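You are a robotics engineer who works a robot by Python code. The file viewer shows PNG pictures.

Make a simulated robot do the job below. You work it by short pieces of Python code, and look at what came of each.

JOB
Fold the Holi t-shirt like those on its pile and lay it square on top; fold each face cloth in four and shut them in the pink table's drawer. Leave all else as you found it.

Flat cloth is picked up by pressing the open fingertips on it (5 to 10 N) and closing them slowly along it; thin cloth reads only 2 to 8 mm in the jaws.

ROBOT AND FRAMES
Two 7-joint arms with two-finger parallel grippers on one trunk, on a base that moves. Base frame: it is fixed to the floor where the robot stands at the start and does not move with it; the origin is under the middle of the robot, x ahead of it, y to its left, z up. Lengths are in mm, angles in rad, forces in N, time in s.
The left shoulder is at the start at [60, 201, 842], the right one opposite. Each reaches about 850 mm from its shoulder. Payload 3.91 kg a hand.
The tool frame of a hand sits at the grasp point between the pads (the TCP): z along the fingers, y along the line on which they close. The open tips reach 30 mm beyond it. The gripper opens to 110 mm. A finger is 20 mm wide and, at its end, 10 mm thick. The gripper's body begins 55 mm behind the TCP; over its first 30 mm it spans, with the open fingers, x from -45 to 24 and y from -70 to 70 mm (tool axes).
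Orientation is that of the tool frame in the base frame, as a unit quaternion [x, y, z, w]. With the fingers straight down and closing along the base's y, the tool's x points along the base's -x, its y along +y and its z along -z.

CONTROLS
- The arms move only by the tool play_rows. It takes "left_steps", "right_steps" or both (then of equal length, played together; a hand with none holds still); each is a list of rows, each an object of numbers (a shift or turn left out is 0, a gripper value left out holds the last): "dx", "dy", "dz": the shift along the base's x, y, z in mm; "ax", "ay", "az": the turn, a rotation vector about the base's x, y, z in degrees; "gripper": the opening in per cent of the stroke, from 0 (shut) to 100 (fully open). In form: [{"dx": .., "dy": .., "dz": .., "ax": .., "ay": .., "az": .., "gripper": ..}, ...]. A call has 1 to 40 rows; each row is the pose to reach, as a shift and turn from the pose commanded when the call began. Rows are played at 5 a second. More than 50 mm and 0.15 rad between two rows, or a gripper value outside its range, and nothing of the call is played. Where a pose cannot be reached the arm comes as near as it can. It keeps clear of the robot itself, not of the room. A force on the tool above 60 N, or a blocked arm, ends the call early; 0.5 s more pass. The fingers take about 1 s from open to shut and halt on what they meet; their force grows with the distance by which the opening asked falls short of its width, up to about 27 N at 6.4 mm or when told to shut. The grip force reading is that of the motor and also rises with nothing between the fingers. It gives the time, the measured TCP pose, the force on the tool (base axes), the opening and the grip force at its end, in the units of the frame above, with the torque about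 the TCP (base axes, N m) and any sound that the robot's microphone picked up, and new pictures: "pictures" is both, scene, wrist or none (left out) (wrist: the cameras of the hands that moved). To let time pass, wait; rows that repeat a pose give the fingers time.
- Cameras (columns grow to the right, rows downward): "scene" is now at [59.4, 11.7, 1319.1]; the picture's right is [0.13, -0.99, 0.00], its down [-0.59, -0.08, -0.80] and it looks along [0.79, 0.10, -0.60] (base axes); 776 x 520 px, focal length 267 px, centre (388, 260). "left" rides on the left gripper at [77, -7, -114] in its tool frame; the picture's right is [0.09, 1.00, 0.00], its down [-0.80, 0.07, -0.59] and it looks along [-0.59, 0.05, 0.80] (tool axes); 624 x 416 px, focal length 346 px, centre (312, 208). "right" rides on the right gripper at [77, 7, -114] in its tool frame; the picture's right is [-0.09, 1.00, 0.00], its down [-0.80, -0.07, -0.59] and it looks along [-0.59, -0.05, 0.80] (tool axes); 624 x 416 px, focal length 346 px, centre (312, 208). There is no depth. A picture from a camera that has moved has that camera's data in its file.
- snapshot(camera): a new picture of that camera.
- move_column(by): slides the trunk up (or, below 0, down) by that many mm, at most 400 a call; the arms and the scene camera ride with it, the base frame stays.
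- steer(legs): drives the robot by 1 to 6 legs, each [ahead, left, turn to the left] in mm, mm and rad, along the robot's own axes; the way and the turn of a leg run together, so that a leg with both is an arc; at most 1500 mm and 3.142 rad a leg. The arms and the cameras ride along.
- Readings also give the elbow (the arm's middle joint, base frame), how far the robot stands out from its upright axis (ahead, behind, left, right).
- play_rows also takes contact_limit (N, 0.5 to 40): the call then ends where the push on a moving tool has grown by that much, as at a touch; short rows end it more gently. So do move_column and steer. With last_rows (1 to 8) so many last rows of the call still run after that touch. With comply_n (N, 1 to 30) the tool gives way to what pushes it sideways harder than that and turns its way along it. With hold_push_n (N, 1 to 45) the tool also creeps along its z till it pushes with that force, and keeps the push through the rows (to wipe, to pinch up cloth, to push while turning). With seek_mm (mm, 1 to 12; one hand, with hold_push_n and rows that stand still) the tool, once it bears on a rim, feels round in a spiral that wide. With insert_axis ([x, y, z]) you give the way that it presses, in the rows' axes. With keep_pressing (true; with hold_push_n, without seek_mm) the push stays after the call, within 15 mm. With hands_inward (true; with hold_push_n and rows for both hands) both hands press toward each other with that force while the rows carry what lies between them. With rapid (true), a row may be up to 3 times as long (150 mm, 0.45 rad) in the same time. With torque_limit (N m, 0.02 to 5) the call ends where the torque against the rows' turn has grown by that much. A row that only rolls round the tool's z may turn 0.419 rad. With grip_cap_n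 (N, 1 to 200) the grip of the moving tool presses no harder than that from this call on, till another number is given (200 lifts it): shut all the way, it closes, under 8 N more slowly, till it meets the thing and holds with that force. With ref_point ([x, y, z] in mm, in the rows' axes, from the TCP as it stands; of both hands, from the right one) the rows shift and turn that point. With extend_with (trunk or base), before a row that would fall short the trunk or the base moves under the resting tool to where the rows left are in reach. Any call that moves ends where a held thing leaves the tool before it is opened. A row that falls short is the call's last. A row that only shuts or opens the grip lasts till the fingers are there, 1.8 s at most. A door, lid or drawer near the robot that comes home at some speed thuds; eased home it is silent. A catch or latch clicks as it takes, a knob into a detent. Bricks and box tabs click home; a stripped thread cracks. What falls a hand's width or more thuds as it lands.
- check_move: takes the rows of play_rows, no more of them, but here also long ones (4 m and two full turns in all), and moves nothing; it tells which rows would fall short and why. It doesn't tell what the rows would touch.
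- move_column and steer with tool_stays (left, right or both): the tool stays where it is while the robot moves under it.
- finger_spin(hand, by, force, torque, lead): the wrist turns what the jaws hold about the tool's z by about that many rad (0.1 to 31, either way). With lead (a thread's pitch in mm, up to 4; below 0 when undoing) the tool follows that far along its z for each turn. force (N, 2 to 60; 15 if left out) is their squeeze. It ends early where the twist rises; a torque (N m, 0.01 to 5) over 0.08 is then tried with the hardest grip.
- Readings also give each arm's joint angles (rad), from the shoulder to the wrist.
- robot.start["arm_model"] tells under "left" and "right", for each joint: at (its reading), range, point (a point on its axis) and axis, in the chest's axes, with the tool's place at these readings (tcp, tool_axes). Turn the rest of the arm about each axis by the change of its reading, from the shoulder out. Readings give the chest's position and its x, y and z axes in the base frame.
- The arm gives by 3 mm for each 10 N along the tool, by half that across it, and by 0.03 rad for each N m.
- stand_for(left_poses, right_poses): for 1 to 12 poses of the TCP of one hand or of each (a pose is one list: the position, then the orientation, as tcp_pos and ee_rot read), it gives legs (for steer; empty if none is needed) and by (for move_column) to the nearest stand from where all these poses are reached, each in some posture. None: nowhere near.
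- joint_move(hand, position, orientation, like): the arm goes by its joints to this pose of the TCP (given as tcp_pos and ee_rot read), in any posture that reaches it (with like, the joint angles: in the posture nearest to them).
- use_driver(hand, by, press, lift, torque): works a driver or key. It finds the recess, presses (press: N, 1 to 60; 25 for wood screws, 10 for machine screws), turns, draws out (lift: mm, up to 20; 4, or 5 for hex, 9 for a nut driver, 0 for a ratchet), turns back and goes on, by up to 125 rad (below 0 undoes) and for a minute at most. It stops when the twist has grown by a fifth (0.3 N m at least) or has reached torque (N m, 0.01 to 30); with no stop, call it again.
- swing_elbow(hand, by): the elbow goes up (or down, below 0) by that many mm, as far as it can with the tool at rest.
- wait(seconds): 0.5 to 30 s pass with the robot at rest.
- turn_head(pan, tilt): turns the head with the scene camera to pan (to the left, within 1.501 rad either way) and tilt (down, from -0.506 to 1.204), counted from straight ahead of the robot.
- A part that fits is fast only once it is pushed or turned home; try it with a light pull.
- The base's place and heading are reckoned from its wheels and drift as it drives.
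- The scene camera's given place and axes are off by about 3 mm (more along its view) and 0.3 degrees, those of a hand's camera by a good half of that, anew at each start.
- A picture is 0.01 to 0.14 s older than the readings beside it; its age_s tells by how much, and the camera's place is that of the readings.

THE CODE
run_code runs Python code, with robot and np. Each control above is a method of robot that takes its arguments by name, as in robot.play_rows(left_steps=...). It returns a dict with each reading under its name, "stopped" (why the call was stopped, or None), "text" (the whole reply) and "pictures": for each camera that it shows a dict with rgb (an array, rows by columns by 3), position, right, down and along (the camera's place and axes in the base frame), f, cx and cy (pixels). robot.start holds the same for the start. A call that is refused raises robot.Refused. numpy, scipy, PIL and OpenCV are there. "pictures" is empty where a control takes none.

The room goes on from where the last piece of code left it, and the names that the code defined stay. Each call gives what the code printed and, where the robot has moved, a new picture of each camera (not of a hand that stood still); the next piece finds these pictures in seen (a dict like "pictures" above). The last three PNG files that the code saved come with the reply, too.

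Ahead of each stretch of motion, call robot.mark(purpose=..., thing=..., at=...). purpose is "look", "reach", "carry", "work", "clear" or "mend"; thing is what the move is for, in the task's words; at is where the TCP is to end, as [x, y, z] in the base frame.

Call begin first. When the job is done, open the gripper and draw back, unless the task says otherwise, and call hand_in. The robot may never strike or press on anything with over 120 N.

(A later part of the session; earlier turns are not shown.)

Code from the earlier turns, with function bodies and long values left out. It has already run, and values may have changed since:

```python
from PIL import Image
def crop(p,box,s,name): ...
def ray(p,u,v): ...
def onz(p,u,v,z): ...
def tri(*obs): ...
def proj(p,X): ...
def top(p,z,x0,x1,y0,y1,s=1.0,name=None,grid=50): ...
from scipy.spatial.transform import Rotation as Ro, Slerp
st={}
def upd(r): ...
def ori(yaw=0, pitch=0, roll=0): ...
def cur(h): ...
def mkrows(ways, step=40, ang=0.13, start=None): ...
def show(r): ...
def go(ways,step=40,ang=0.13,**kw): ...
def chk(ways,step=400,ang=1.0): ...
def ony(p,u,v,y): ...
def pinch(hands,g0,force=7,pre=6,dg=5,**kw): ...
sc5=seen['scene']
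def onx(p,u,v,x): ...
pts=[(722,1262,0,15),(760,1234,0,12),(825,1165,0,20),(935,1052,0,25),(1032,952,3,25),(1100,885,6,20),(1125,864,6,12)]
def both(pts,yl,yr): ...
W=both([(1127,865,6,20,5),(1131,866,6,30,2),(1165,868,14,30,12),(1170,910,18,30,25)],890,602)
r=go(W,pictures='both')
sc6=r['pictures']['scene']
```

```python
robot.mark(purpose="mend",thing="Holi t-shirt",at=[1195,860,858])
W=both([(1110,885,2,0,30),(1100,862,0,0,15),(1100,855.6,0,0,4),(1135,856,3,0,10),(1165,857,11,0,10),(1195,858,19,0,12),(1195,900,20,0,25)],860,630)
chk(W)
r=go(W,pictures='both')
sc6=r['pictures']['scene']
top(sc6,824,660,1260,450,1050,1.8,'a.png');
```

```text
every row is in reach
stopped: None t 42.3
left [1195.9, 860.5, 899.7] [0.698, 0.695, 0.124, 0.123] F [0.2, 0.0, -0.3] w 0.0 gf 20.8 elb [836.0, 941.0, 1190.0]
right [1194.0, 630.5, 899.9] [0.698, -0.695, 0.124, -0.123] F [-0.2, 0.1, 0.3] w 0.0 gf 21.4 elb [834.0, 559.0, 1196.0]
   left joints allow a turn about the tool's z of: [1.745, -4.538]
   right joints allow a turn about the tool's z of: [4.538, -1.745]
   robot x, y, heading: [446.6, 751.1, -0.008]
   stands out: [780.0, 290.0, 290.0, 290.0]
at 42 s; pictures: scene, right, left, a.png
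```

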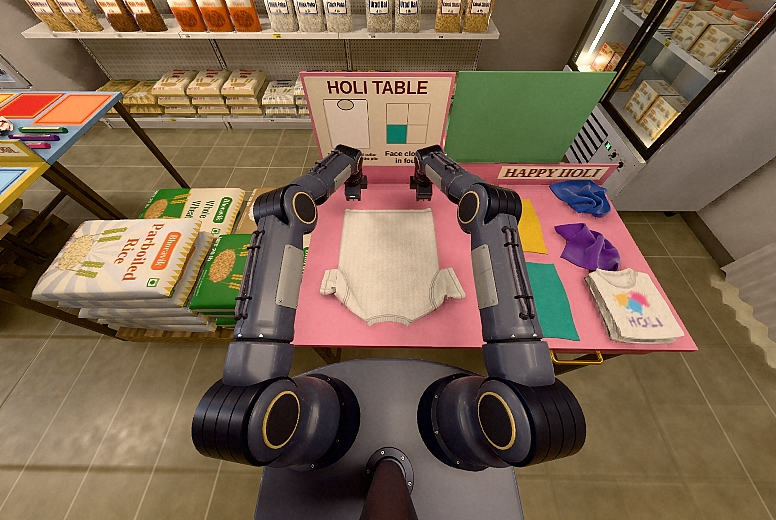

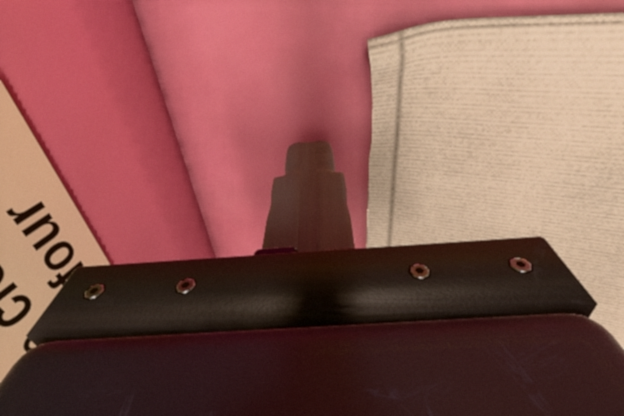

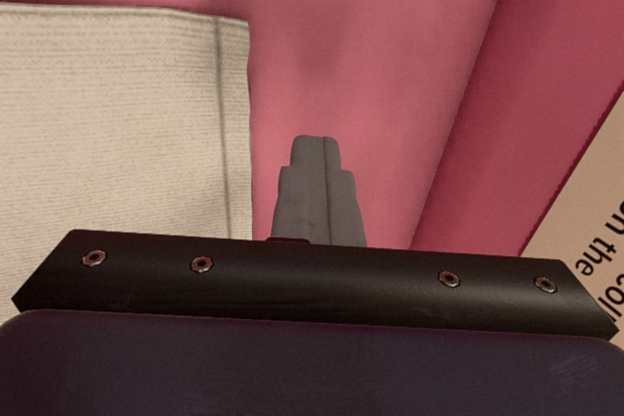

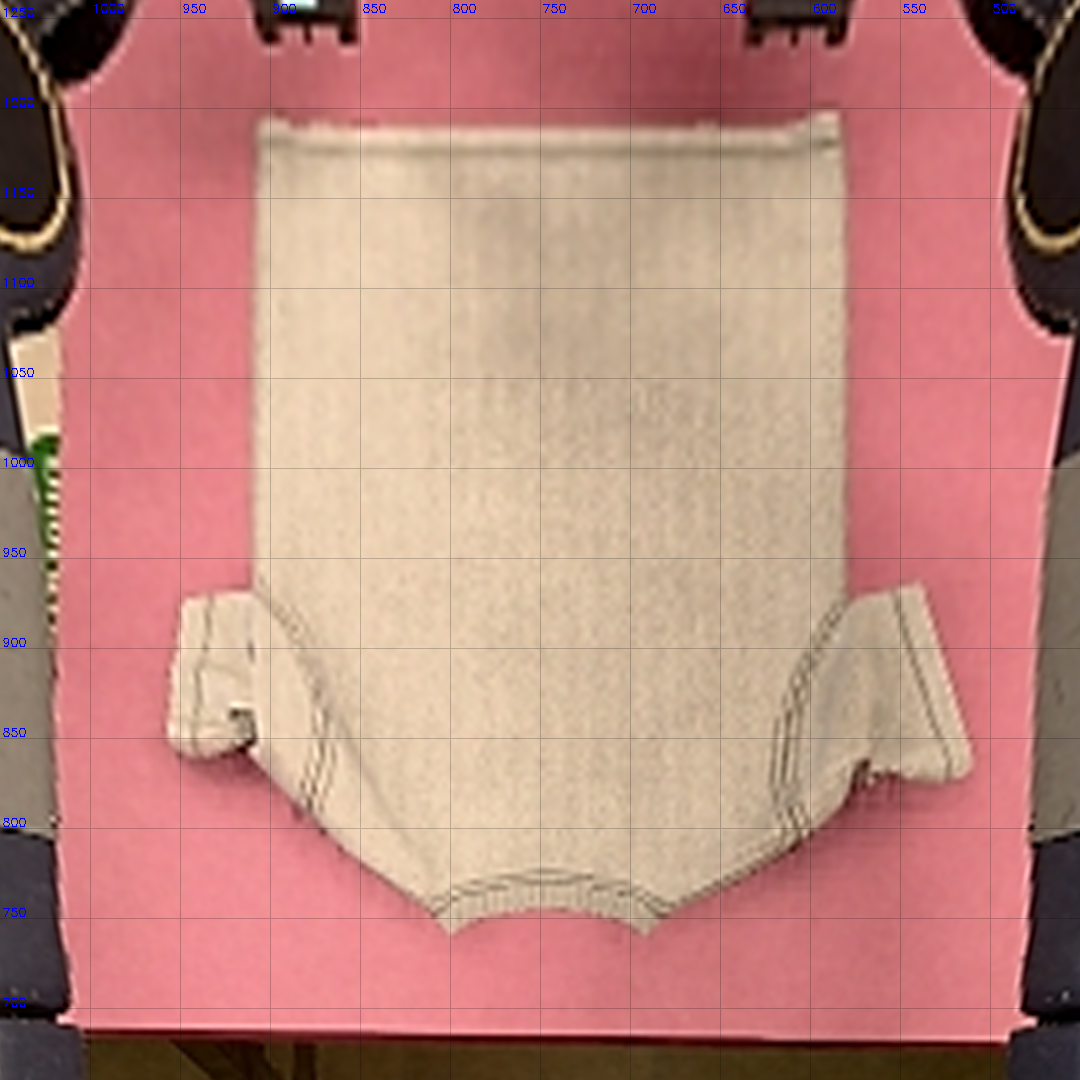

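```python
crop(sc6,(305,250,375,330),12,'a.png')
crop(sc6,(405,250,475,330),12,'b.png')
def fk(h,q):
    m=robot.start['arm_model'][h]; pts=[np.array(p,float) for p in m['point']]+[np.array(m['tcp'],float)]; ax=[np.array(a,float) for a in m['axis']]; T=np.array(m['tool_axes'],float).T
    for i in range(7):
        Rm=Ro.from_rotvec(ax[i]/np.linalg.norm(ax[i])*(q[i]-m['at'][i])).as_matrix()
        for j in range(i+1,8): pts[j]=pts[i]+Rm@(pts[j]-pts[i])
        for j in range(i+1,7): ax[j]=Rm@ax[j]
        T=Rm@T
    return np.array(pts),T
for sh in (0,100):
  for pn in (0,15,25):
    for pf in (22,30):
        W={'left':[([1150,880-sh,930],ori(0,pf)),([1163,879-sh,853],ori(0,pf)),([1163,830-sh,900],ori(0,pf)),([1163,805-sh,860],ori(0,pf))],
           'right':[([870,700-sh,950],ori(0,pn)),([870,940-sh,853],ori(0,pn)),([870,830-sh,960],ori(0,pn)),([870,700-sh,860],ori(0,pn))]}
        print(sh,pn,pf,robot.check_move(**mkrows(W,100,0.4))['text'][:400])
```

```text
0 0 22 right hand would fall short: row 10 (row 10: the arm would meet the other arm; short by 73.0 mm and 0.0 rad; another posture of the arm reaches the last pose; with extend_with the robot looks for a place from which the rows are in reach)
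0 0 30 every row is in reach
0 15 22 every row is in reach
0 15 30 every row is in reach
0 25 22 every row is in reach
0 25 30 every row is in reach
100 0 22 every row is in reach
100 0 30 right hand would fall short: row 10 (row 10: the arm would meet the other arm; short by 49.0 mm and 0.0 rad; another posture of the arm reaches the last pose; with extend_with the robot looks for a place from which the rows are in reach)
100 15 22 every row is in reach
100 15 30 every row is in reach
100 25 22 every row is in reach
100 25 30 every row is in reach
at 42 s; pictures: scene, a.png, b.png
```

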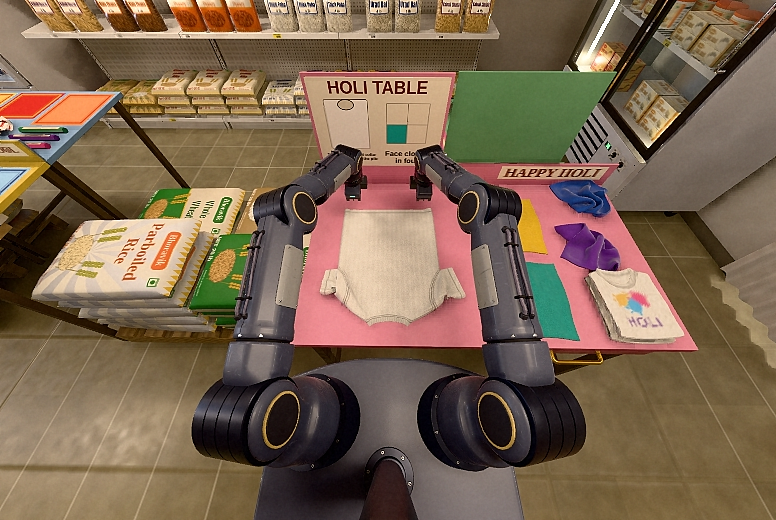

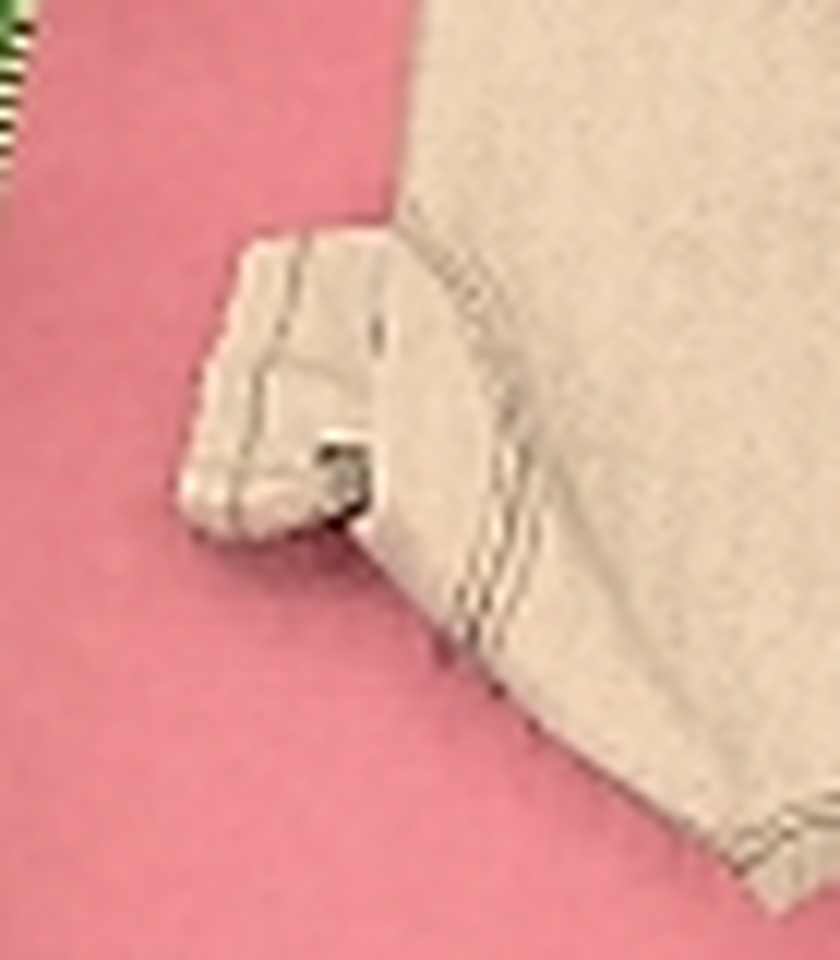

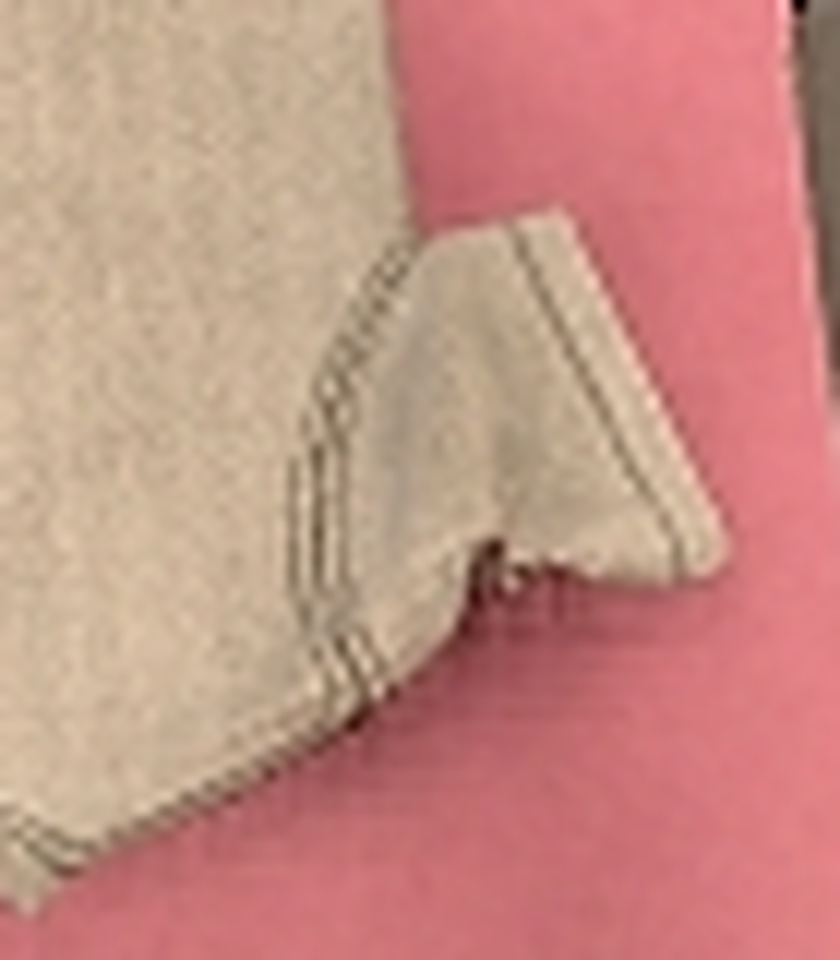

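```python
robot.mark(purpose="reach",thing="Holi t-shirt",at=[850,915,930])
W={'left':[([1165,875,920],ori(-45,22),32),([1150,880,900],ori(0,22),32)],
   'right':[([1000,700,950],ori(45,15),32),([850,915,935],ori(0,12),32)]}
chk(W,100,0.4)
r=go(W,45,0.14,pictures='both')
```

```text
every row is in reach
stopped: None t 46.1
left [1149.4, 879.6, 900.1] [0.002, 0.982, 0.0, 0.19] F [0.2, 0.0, -0.1] w 35.0 gf 0.2 elb [816.0, 957.1, 1255.0]
right [849.5, 915.3, 935.7] [0.001, 0.995, 0.001, 0.104] F [-0.2, -0.3, 0.5] w 35.0 gf 0.0 elb [632.0, 762.0, 1349.0]
   left joints allow a turn about the tool's z of: [3.665, 0.0]
   right joints allow a turn about the tool's z of: [0.0, -4.538]
   robot x, y, heading: [446.6, 751.1, -0.008]
   stands out: [720.0, 290.0, 290.0, 300.0]
at 46 s; pictures: scene, right, left
```

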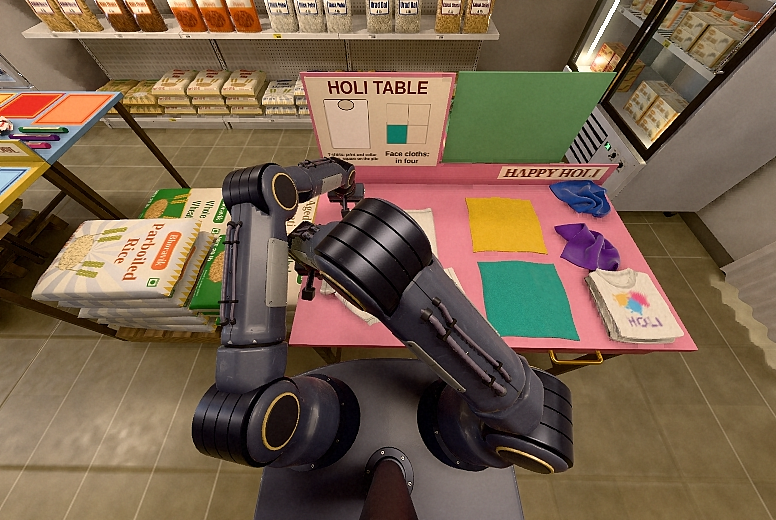

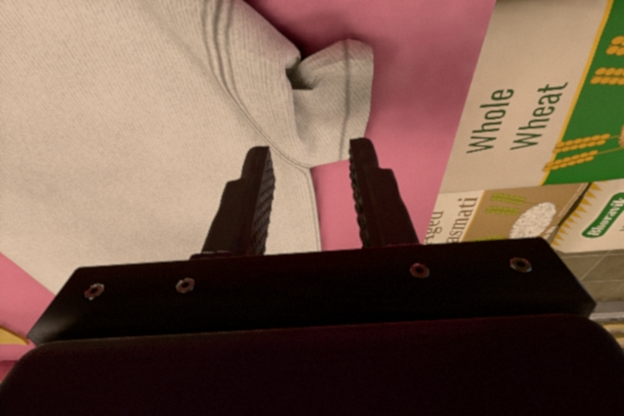

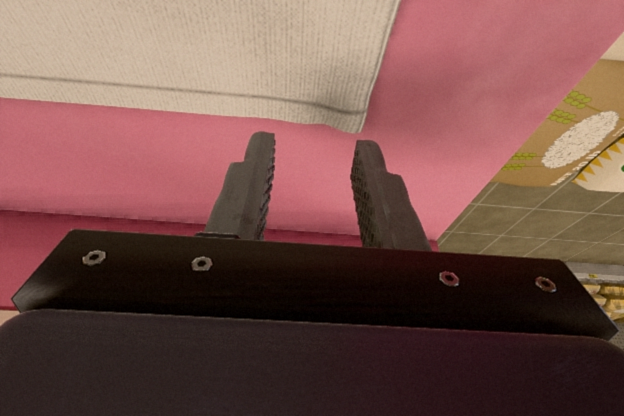

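```python
R7=seen['right'];L7=seen['left']
im=Image.fromarray(R7['rgb']).crop((180,0,420,200)).rotate(180).resize((1200,1000),Image.LANCZOS); im.save('a.png')
top(R7,826,790,980,830,1000,5,'b.png',grid=20)
print('cuff top',tri((R7,372,48),(sc6,320.2,291.5)))
print('hole',tri((R7,295,75),(sc6,333.5,289.5)))
print('lower corner',tri((R7,355,158),(sc6,325.5,270.3)))
print('hem',onz(L7,362,132,826),onz(L7,200,115,824),onz(L7,400,0,824))
```

```text
cuff top (array([839.6, 951.5, 841.6]), [np.float64(2.774794144612066), np.float64(2.7747941446118305)])
hole (array([842.5, 909. , 853.5]), [np.float64(0.6053695194561658), np.float64(0.6053695194562765)])
lower corner (array([917.4, 944.2, 838.6]), [np.float64(0.9389415850042216), np.float64(0.9389415850039534)])
hem [1187.9  910.4  826. ] [1186.8  812.6  824. ] [1110.8  911.1  824. ]
at 46 s; pictures: a.png, b.png
```

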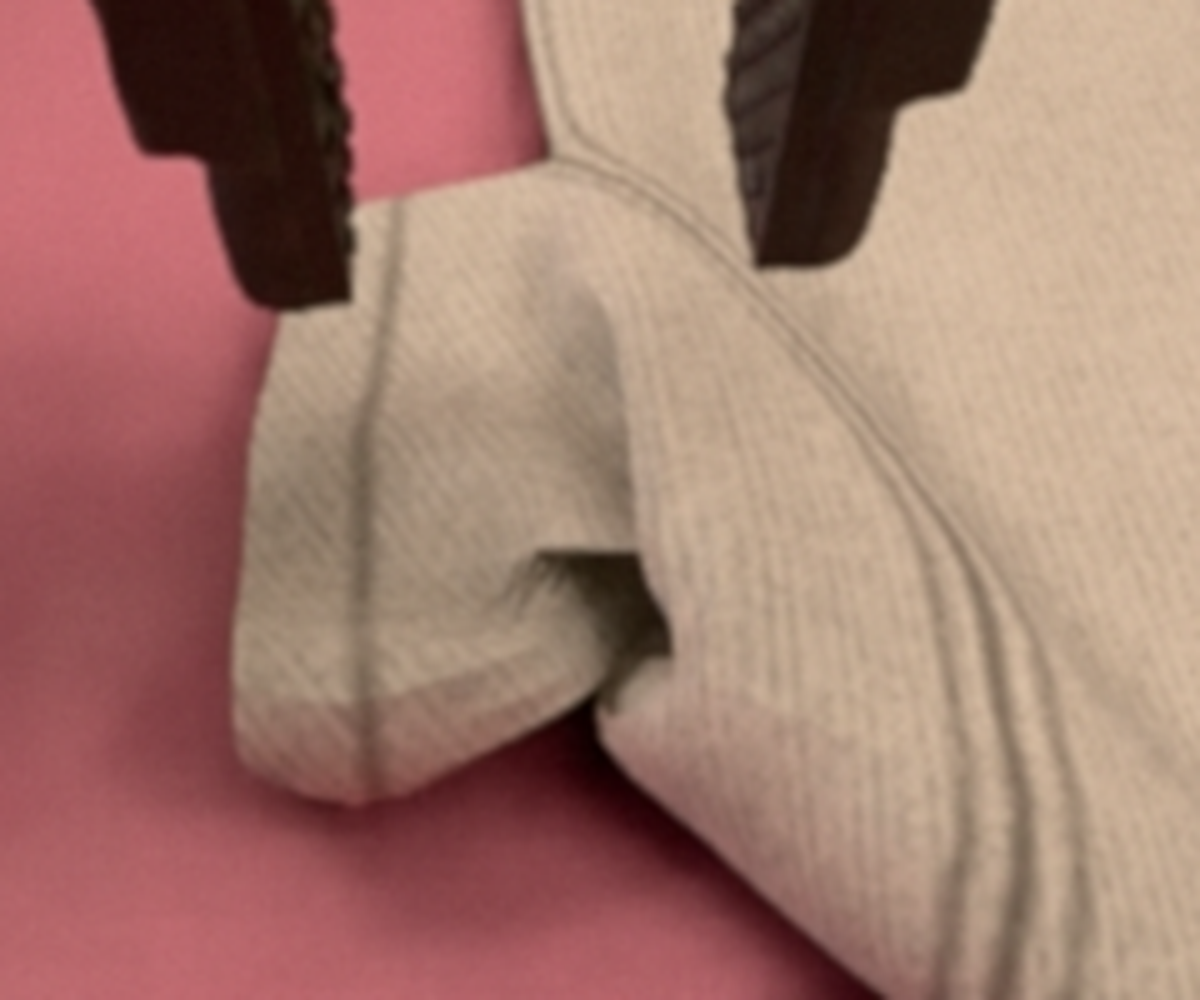

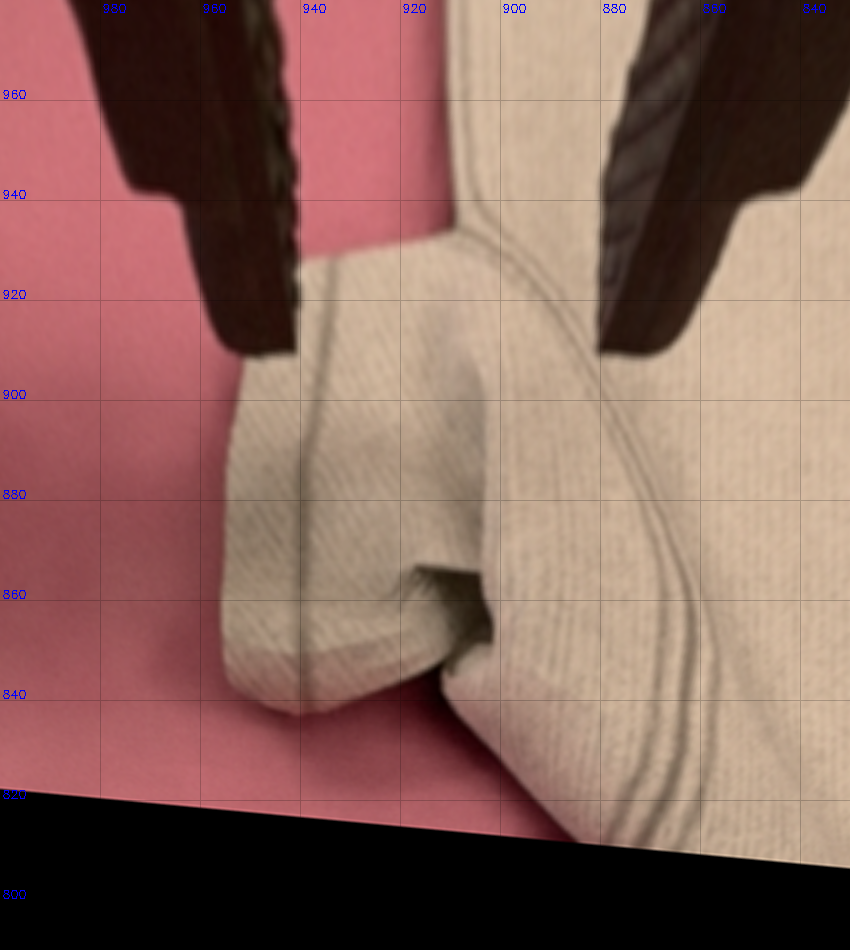

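```python
robot.mark(purpose="reach",thing="Holi t-shirt",at=[868,929,857])
W={'left':[([1160,883,875],ori(0,22),29),([1162,883,857],ori(0,22),29,10)],
   'right':[([866,929,885],ori(0,15),29),([868,929,857],ori(0,15),29,10)]}
chk(W,100,0.4)
r=go(W,30)
def pinch2(shifts,g0,force=7,pre=6,dg=5,**kw):
    # shifts: {hand:(dx,dy)} made while the jaws close
    gs=list(np.arange(g0-dg,2,-dg))+[0]
    out={}
    for h,(dx,dy) in shifts.items():
        rows=[dict(gripper=float(g0)) for _ in range(pre)]
        n=len(gs)
        for i,g in enumerate(gs+[0,0]):
            f=min(1,max(0,i/n)); rows.append(dict(dx=float(dx*f),dy=float(dy*f),gripper=float(g)))
        out[h+'_steps']=rows
    r=upd(robot.play_rows(**out,hold_push_n=force,**kw)); show(r); return r
robot.mark(purpose="work",thing="Holi t-shirt",at=[868,929,853])
rows=[dict(gripper=29.0) for _ in range(7)]
r=upd(robot.play_rows(left_steps=rows,right_steps=rows,hold_push_n=7,keep_pressing=True)); show(r)
```

```text
every row is in reach
stopped: None t 48.2
left [1162.3, 883.3, 857.3] [-0.003, 0.981, 0.001, 0.192] F [0.2, 0.0, -0.1] w 32.1 gf 0.1 elb [830.0, 960.0, 1214.0]
right [868.1, 928.5, 856.9] [0.0, 0.991, -0.002, 0.131] F [-0.3, 0.1, 0.6] w 32.1 gf 0.1 elb [650.0, 801.0, 1290.0]
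   left joints allow a turn about the tool's z of: [3.665, -0.175]
   right joints allow a turn about the tool's z of: [0.349, -4.712]
   robot x, y, heading: [446.6, 751.1, -0.008]
   stands out: [740.0, 290.0, 290.0, 290.0]
stopped: None t 49.8
left [1165.2, 883.0, 853.2] [-0.003, 0.981, 0.0, 0.193] F [-1.7, 0.3, 6.7] w 32.1 gf 0.0 elb [832.0, 959.0, 1207.0]
right [868.8, 928.8, 854.4] [0.0, 0.991, -0.003, 0.131] F [-1.9, -0.3, 7.5] w 32.1 gf 0.0 elb [651.0, 802.0, 1287.0]
   left joints allow a turn about the tool's z of: [3.665, 0.0]
   right joints allow a turn about the tool's z of: [0.0, -4.712]
   robot x, y, heading: [446.6, 751.1, -0.008]
   stands out: [740.0, 290.0, 290.0, 300.0]
at 50 s; pictures: scene, right, left
```

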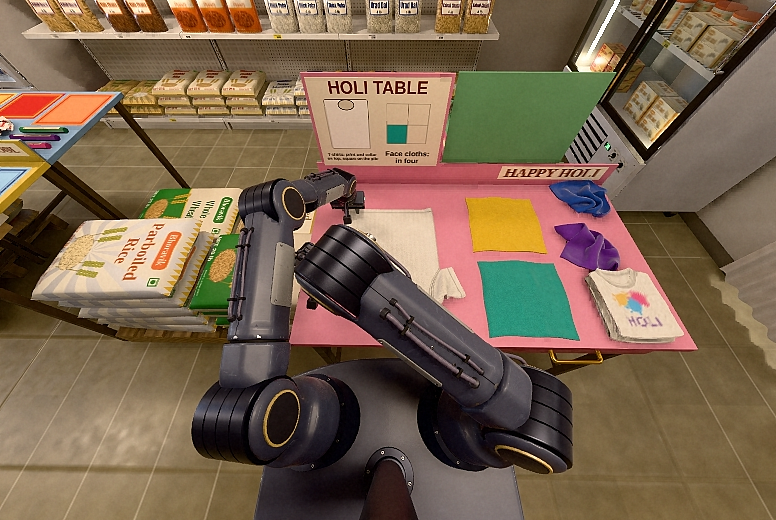

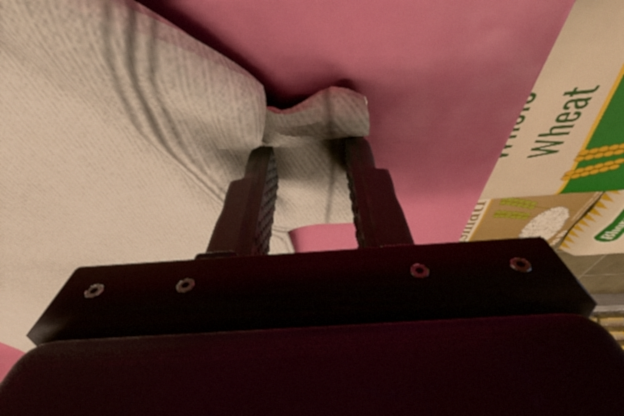

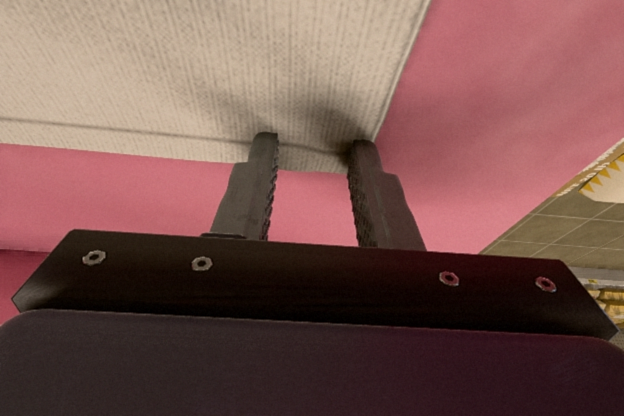

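```python
r=pinch2({'left':(0,-13),'right':(0,0)},29,pre=0)
```

```text
stopped: None t 56.2
left [1166.3, 871.9, 853.4] [-0.006, 0.981, 0.0, 0.195] F [-0.3, 1.6, 5.2] w 3.9 gf 26.7 elb [832.0, 951.0, 1206.0]
right [869.3, 926.8, 854.3] [0.0, 0.991, -0.003, 0.133] F [0.5, -0.7, 10.9] w 2.7 gf 26.8 elb [650.0, 802.0, 1288.0]
   left joints allow a turn about the tool's z of: [3.665, 0.0]
   right joints allow a turn about the tool's z of: [0.0, -4.712]
   the left upper arm leant on something, up to 30 N
   robot x, y, heading: [446.6, 751.1, -0.008]
   stands out: [740.0, 290.0, 290.0, 300.0]
at 56 s; pictures: scene, right, left
```

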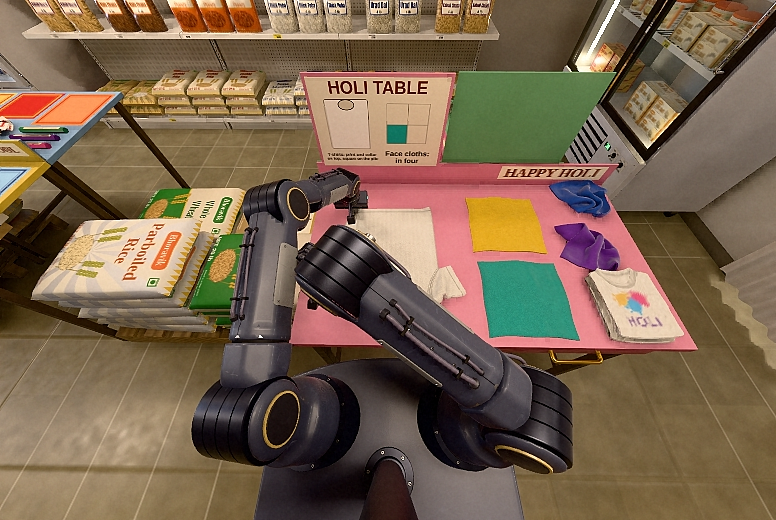

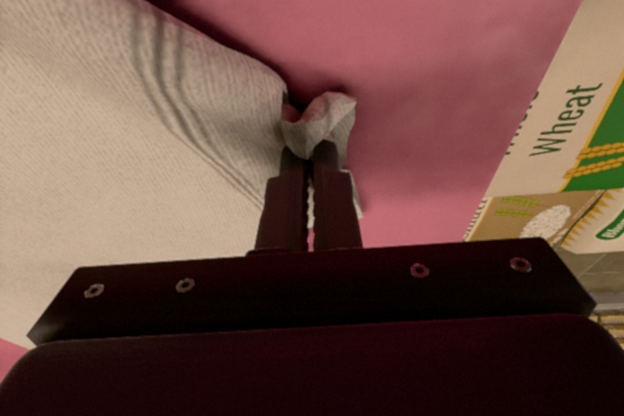

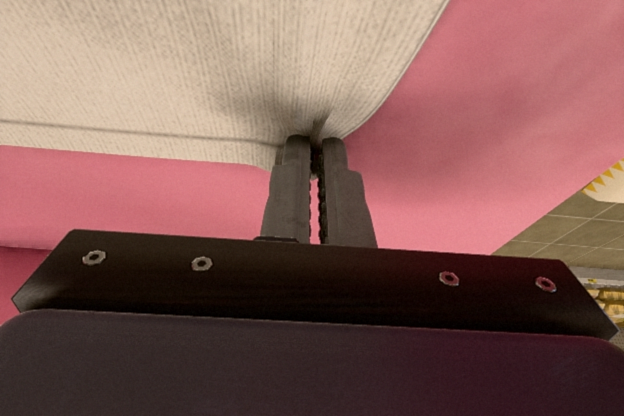

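```python
def links(h,q=None):
    q=st[h+'_joint angles'] if q is None else q
    P,T=fk(h,q); A=np.array(st['chest axes'],float).T
    return (A@P.T).T+np.array(st['chest position'])
def segd(a,b,c,d):
    t=np.linspace(0,1,41)[:,None]; P=a+(b-a)*t; Q=c+(d-c)*t
    D=np.linalg.norm(P[:,None]-Q[None],axis=2); i,j=np.unravel_index(D.argmin(),D.shape); return D.min(),P[i],Q[j]
Pl,Pr=links('left'),links('right'); print(Pl,Pr,sep='\n')
print(segd(Pl[1],Pl[3],Pr[3],Pr[5])); print(segd(Pl[3],Pl[5],Pr[3],Pr[5]))
print(st['left_joint angles'],st['right_joint angles'])
r_=robot.wait(seconds=0.5); show(r_)
crop(seen['scene'],(200,160,460,380),4,'a.png')
```

```text
[[ 504.8  894.8  970.4]
 [ 504.8  950.  1121.6]
 [ 603.   950.6 1147.2]
 [ 831.9  951.8 1206.8]
 [ 913.2  926.1 1154.8]
 [1086.1  871.4 1044.6]
 [1113.   871.6  980. ]
 [1164.9  872.1  855.4]]
[[ 504.2  602.4  970.5]
 [ 504.   547.2 1121.7]
 [ 547.8  623.9 1171.6]
 [ 650.1  802.7 1288. ]
 [ 702.4  842.7 1212.9]
 [ 813.5  927.9 1053.5]
 [ 832.1  927.4  986. ]
 [ 868.1  926.4  855.9]]
(np.float64(82.08945648090474), array([ 742. ,  951.3, 1183.4]), array([ 748.1,  877.8, 1147.3]))
(np.float64(123.28175971861182), array([ 838.3,  949.8, 1202.7]), array([ 764.5,  890.3, 1123.8]))
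[-0.082, 1.33, -0.007, 0.855, -0.6, 0.656, 0.452] [-1.115, 1.367, -0.435, 1.41, 0.012, 0.534, 0.93]
stopped: None t 56.9
left [1166.3, 871.9, 853.4] [-0.006, 0.981, 0.0, 0.195] F [-0.3, 1.5, 5.4] w 3.9 gf 27.6 elb [832.0, 951.0, 1206.0]
right [869.3, 926.8, 854.4] [0.0, 0.991, -0.003, 0.133] F [0.4, -1.0, 10.3] w 2.7 gf 27.1 elb [650.0, 802.0, 1288.0]
   the left upper arm leant on something, up to 18 N
   robot x, y, heading: [446.6, 751.1, -0.008]
   stands out: [740.0, 290.0, 290.0, 300.0]
at 57 s; pictures: scene, a.png
```

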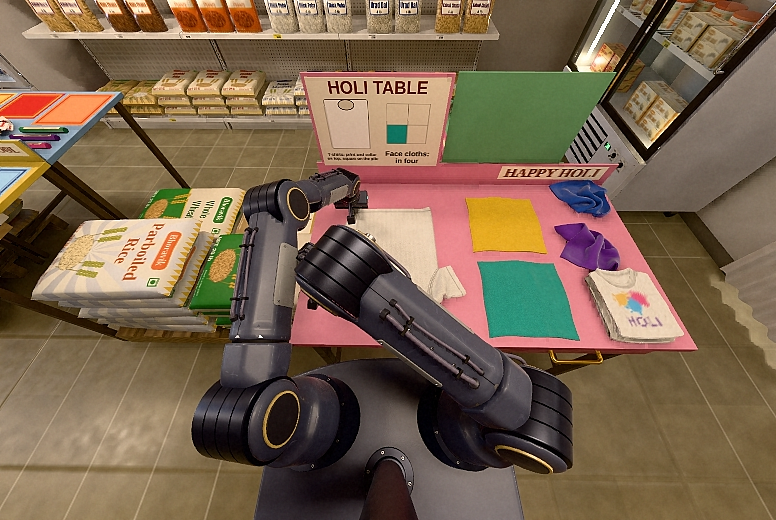

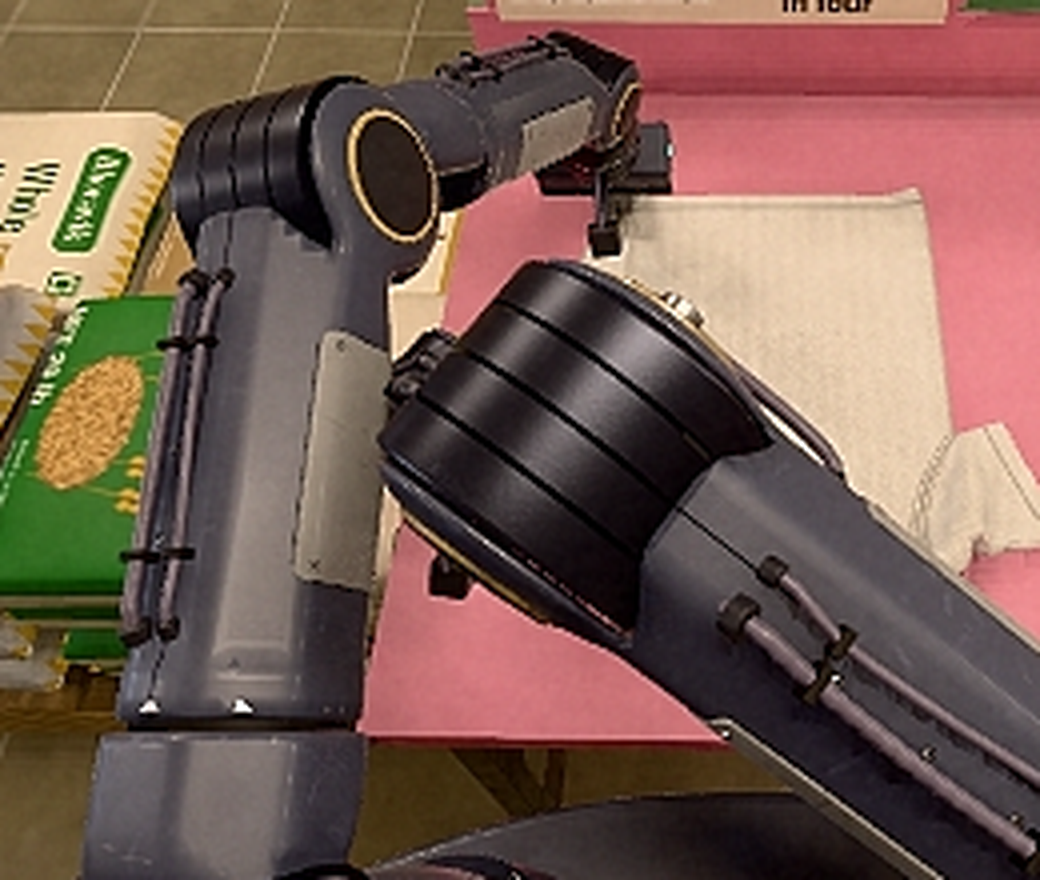

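```python
robot.mark(purpose="work",thing="Holi t-shirt",at=[872,835,958])
W={'left':[([1165,873,858],ori(0,23),None,10),([1163,860,870],ori(0,25),None,15),([1163,836,892],ori(0,25),None,15)],
   'right':[([870,903,862],ori(0,14),None,13),([873,862,912],ori(8,10),None,20),([874,832,958],ori(14,8),None,20)]}
chk(W,30,0.2)
r=go(W,pictures='both')
Pl,Pr=links('left'),links('right');print(segd(Pl[1],Pl[3],Pr[3],Pr[5])[0],segd(Pl[3],Pl[5],Pr[3],Pr[5])[0])
```

```text
every row is in reach
stopped: None t 59.6
left [1162.1, 833.9, 887.8] [0.003, 0.977, 0.0, 0.212] F [0.2, 0.0, -0.2] w 3.9 gf 27.4 elb [823.0, 929.0, 1234.0]
right [874.3, 833.2, 955.6] [-0.121, 0.99, -0.006, 0.066] F [0.1, 0.2, 0.0] w 2.7 gf 27.2 elb [671.0, 691.0, 1378.0]
   left joints allow a turn about the tool's z of: [3.665, -0.698]
   right joints allow a turn about the tool's z of: [3.316, -4.189]
   the right forearm leant on something, up to 17 N
   robot x, y, heading: [446.6, 751.1, -0.008]
   stands out: [740.0, 290.0, 290.0, 300.0]
122.80329580490087 91.11931645722454
at 60 s; pictures: scene, right, left
```

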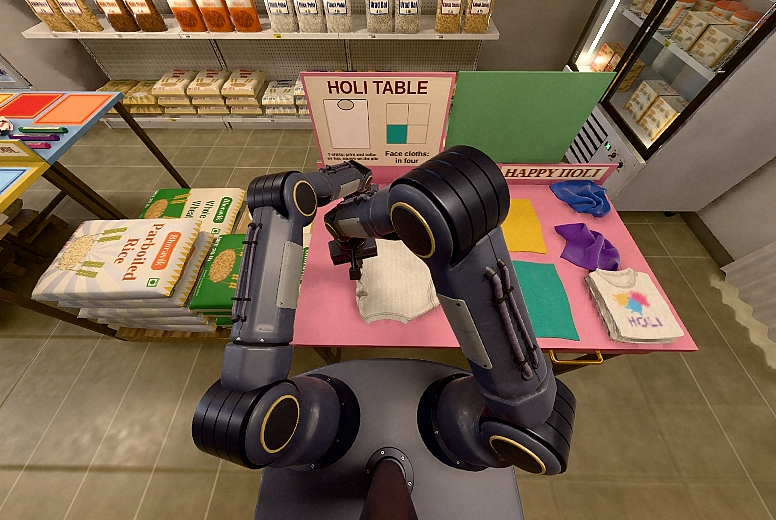

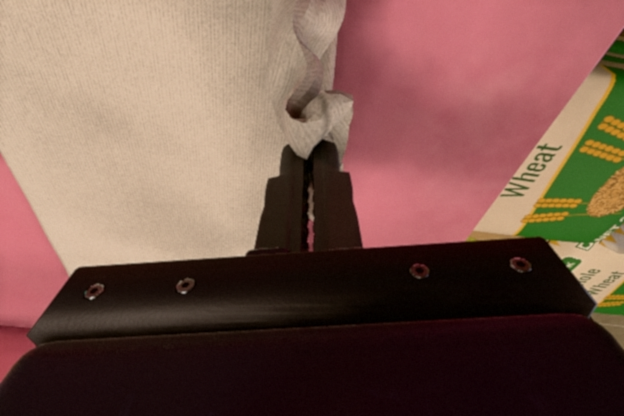

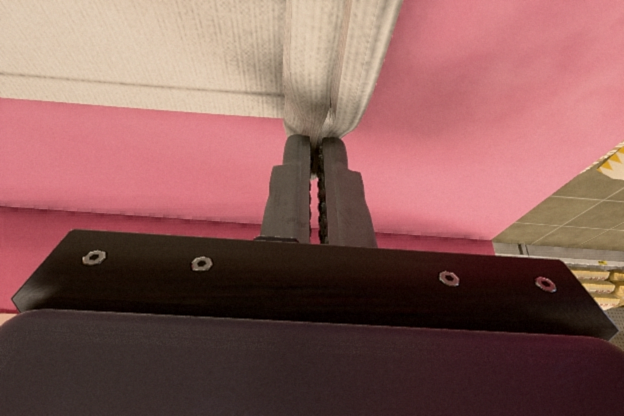

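```python
sc8=seen['scene'];R8=seen['right'];L8=seen['left']
crop(sc8,(330,220,450,335),9,'a.png')
Image.fromarray(R8['rgb']).crop((220,0,420,180)).rotate(180).resize((1000,900),Image.LANCZOS).save('b.png')
top(sc8,824,720,1000,680,960,3.5,'c.png',grid=20);
```

```text
at 60 s; pictures: a.png, b.png, c.png
```

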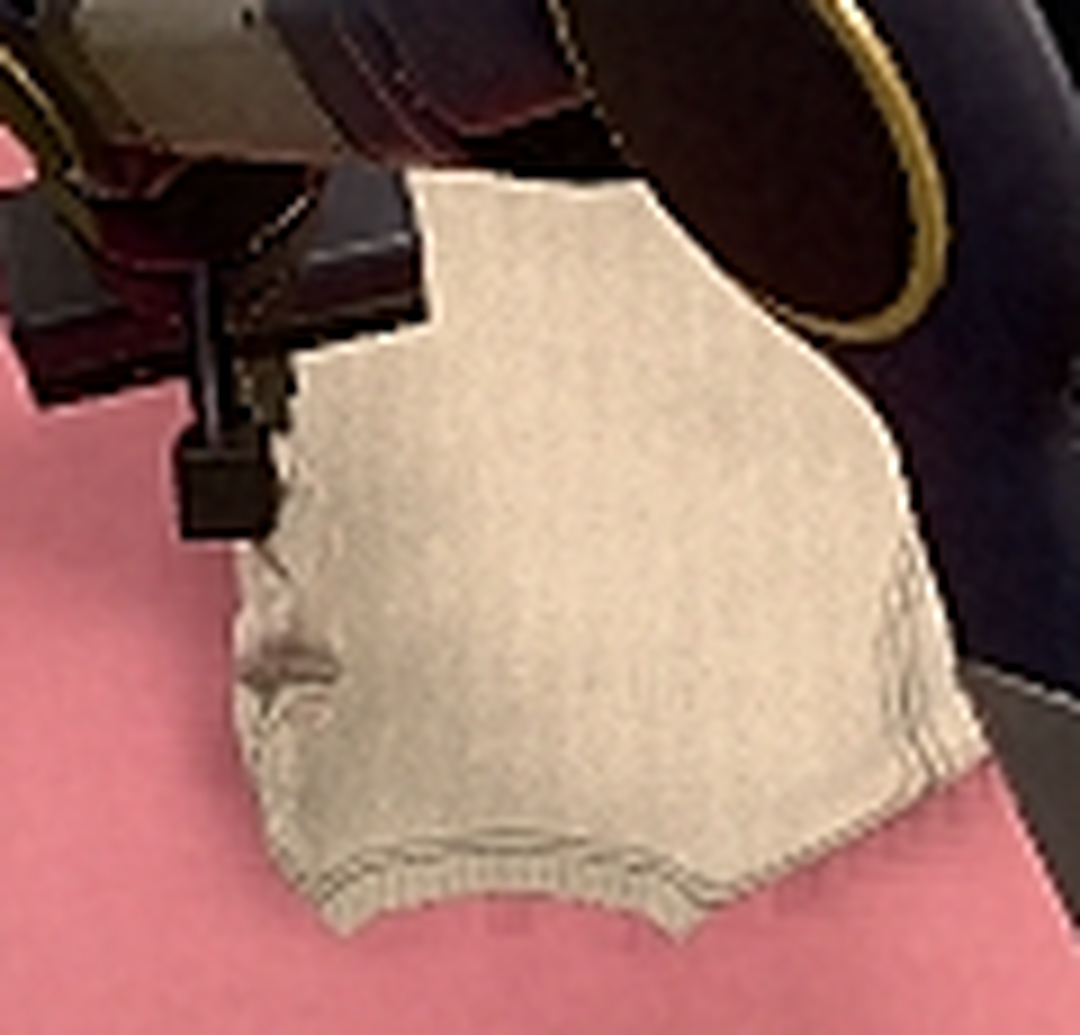

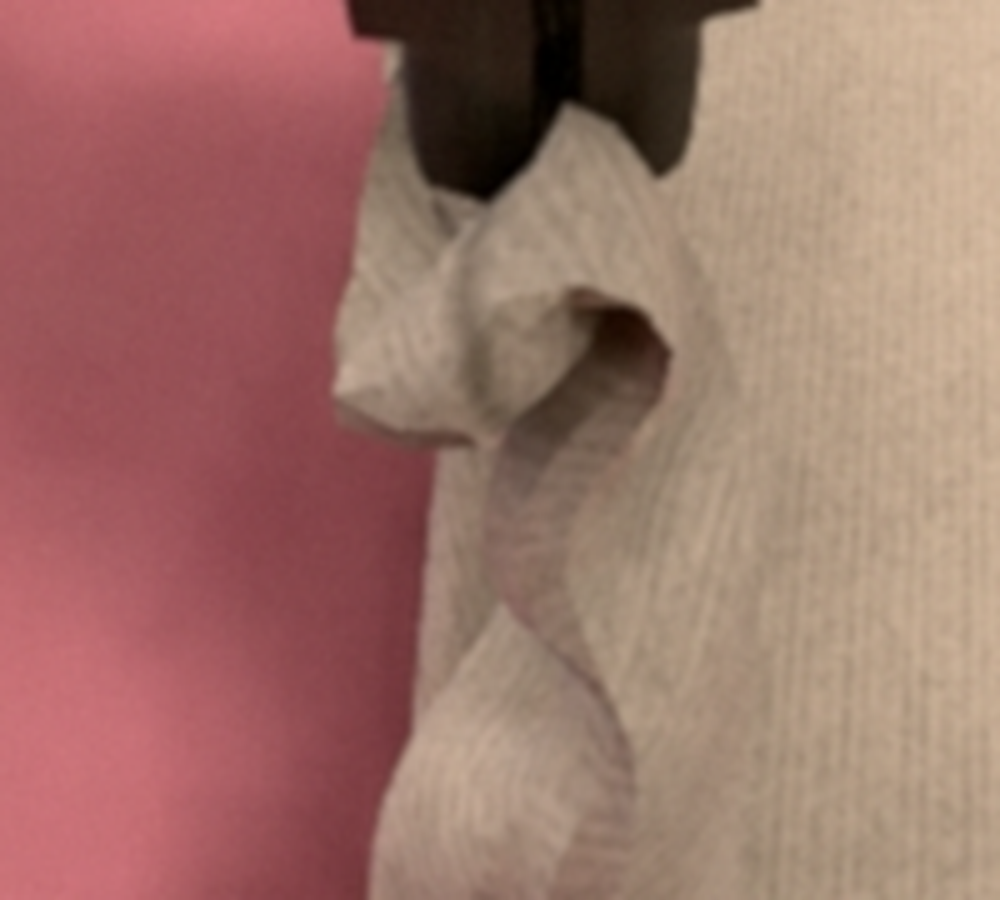

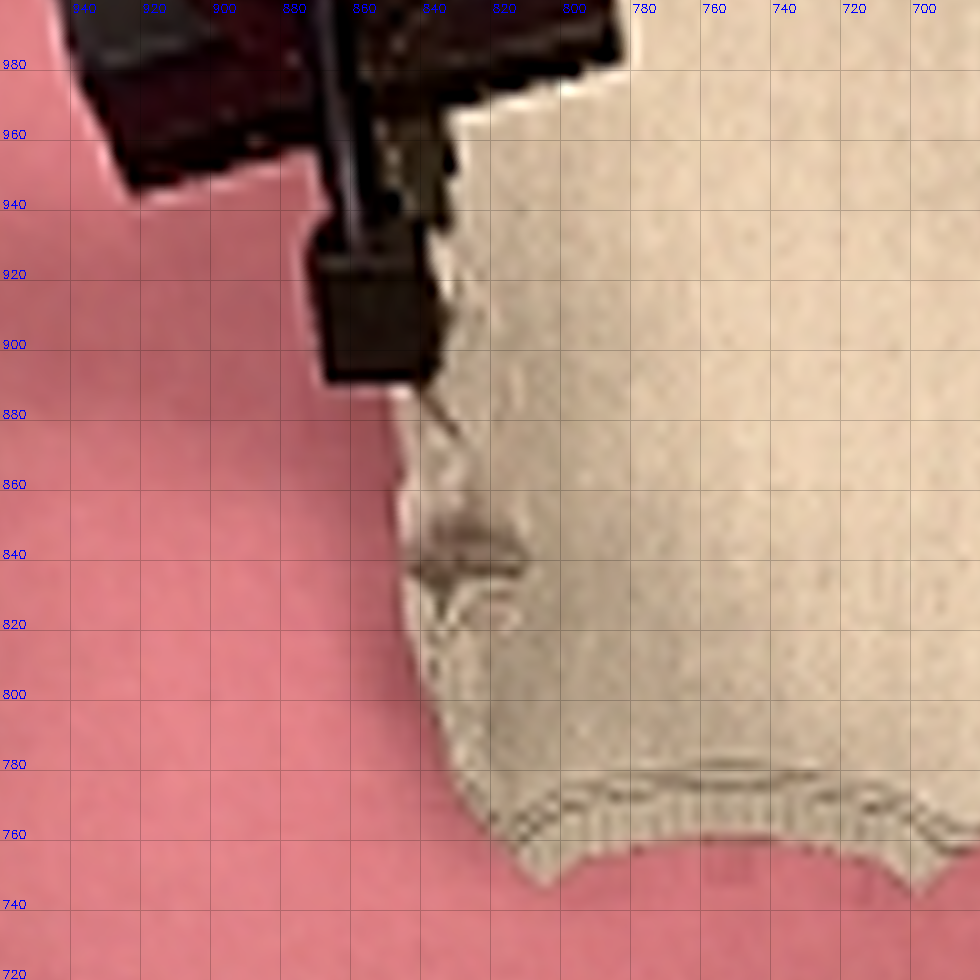

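```python
robot.mark(purpose="work",thing="Holi t-shirt",at=[866,740,866])
W={'left':[([1163,832,890],ori(0,25),None,15),([1163,815,884],ori(0,25),None,15),([1163,803,864],ori(0,24),None,12)],
   'right':[([870,790,952],ori(18,8),None,20),([867,757,915],ori(22,6),None,20),([866,740,868],ori(24,4),None,16)]}
chk(W,30,0.2)
r=go(W,pictures='both')
Pl,Pr=links('left'),links('right');print(segd(Pl[1],Pl[3],Pr[3],Pr[5])[0],segd(Pl[3],Pl[5],Pr[3],Pr[5])[0])
P=r['pictures']
top(P['scene'],826,720,1220,640,940,2.0,'a.png',grid=20);
top(P['left'],826,1040,1220,680,900,4.0,'b.png',grid=20);
top(P['right'],826,780,1020,640,900,4.0,'c.png',grid=20);
```

```text
every row is in reach
stopped: None t 62.2
left [1163.0, 803.0, 864.0] [-0.002, 0.978, 0.0, 0.209] F [-0.2, -0.1, 0.2] w 3.9 gf 27.1 elb [828.0, 906.0, 1211.0]
right [865.2, 740.6, 867.5] [-0.207, 0.978, -0.008, 0.038] F [0.8, 0.2, 0.7] w 2.7 gf 26.9 elb [727.0, 659.0, 1350.0]
   left joints allow a turn about the tool's z of: [3.665, -2.967]
   right joints allow a turn about the tool's z of: [3.84, -4.014]
   robot x, y, heading: [446.6, 751.1, -0.008]
   stands out: [740.0, 290.0, 290.0, 300.0]
198.68499954311875 166.0352129395485
at 62 s; pictures: scene, right, left, a.png, b.png, c.png
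```

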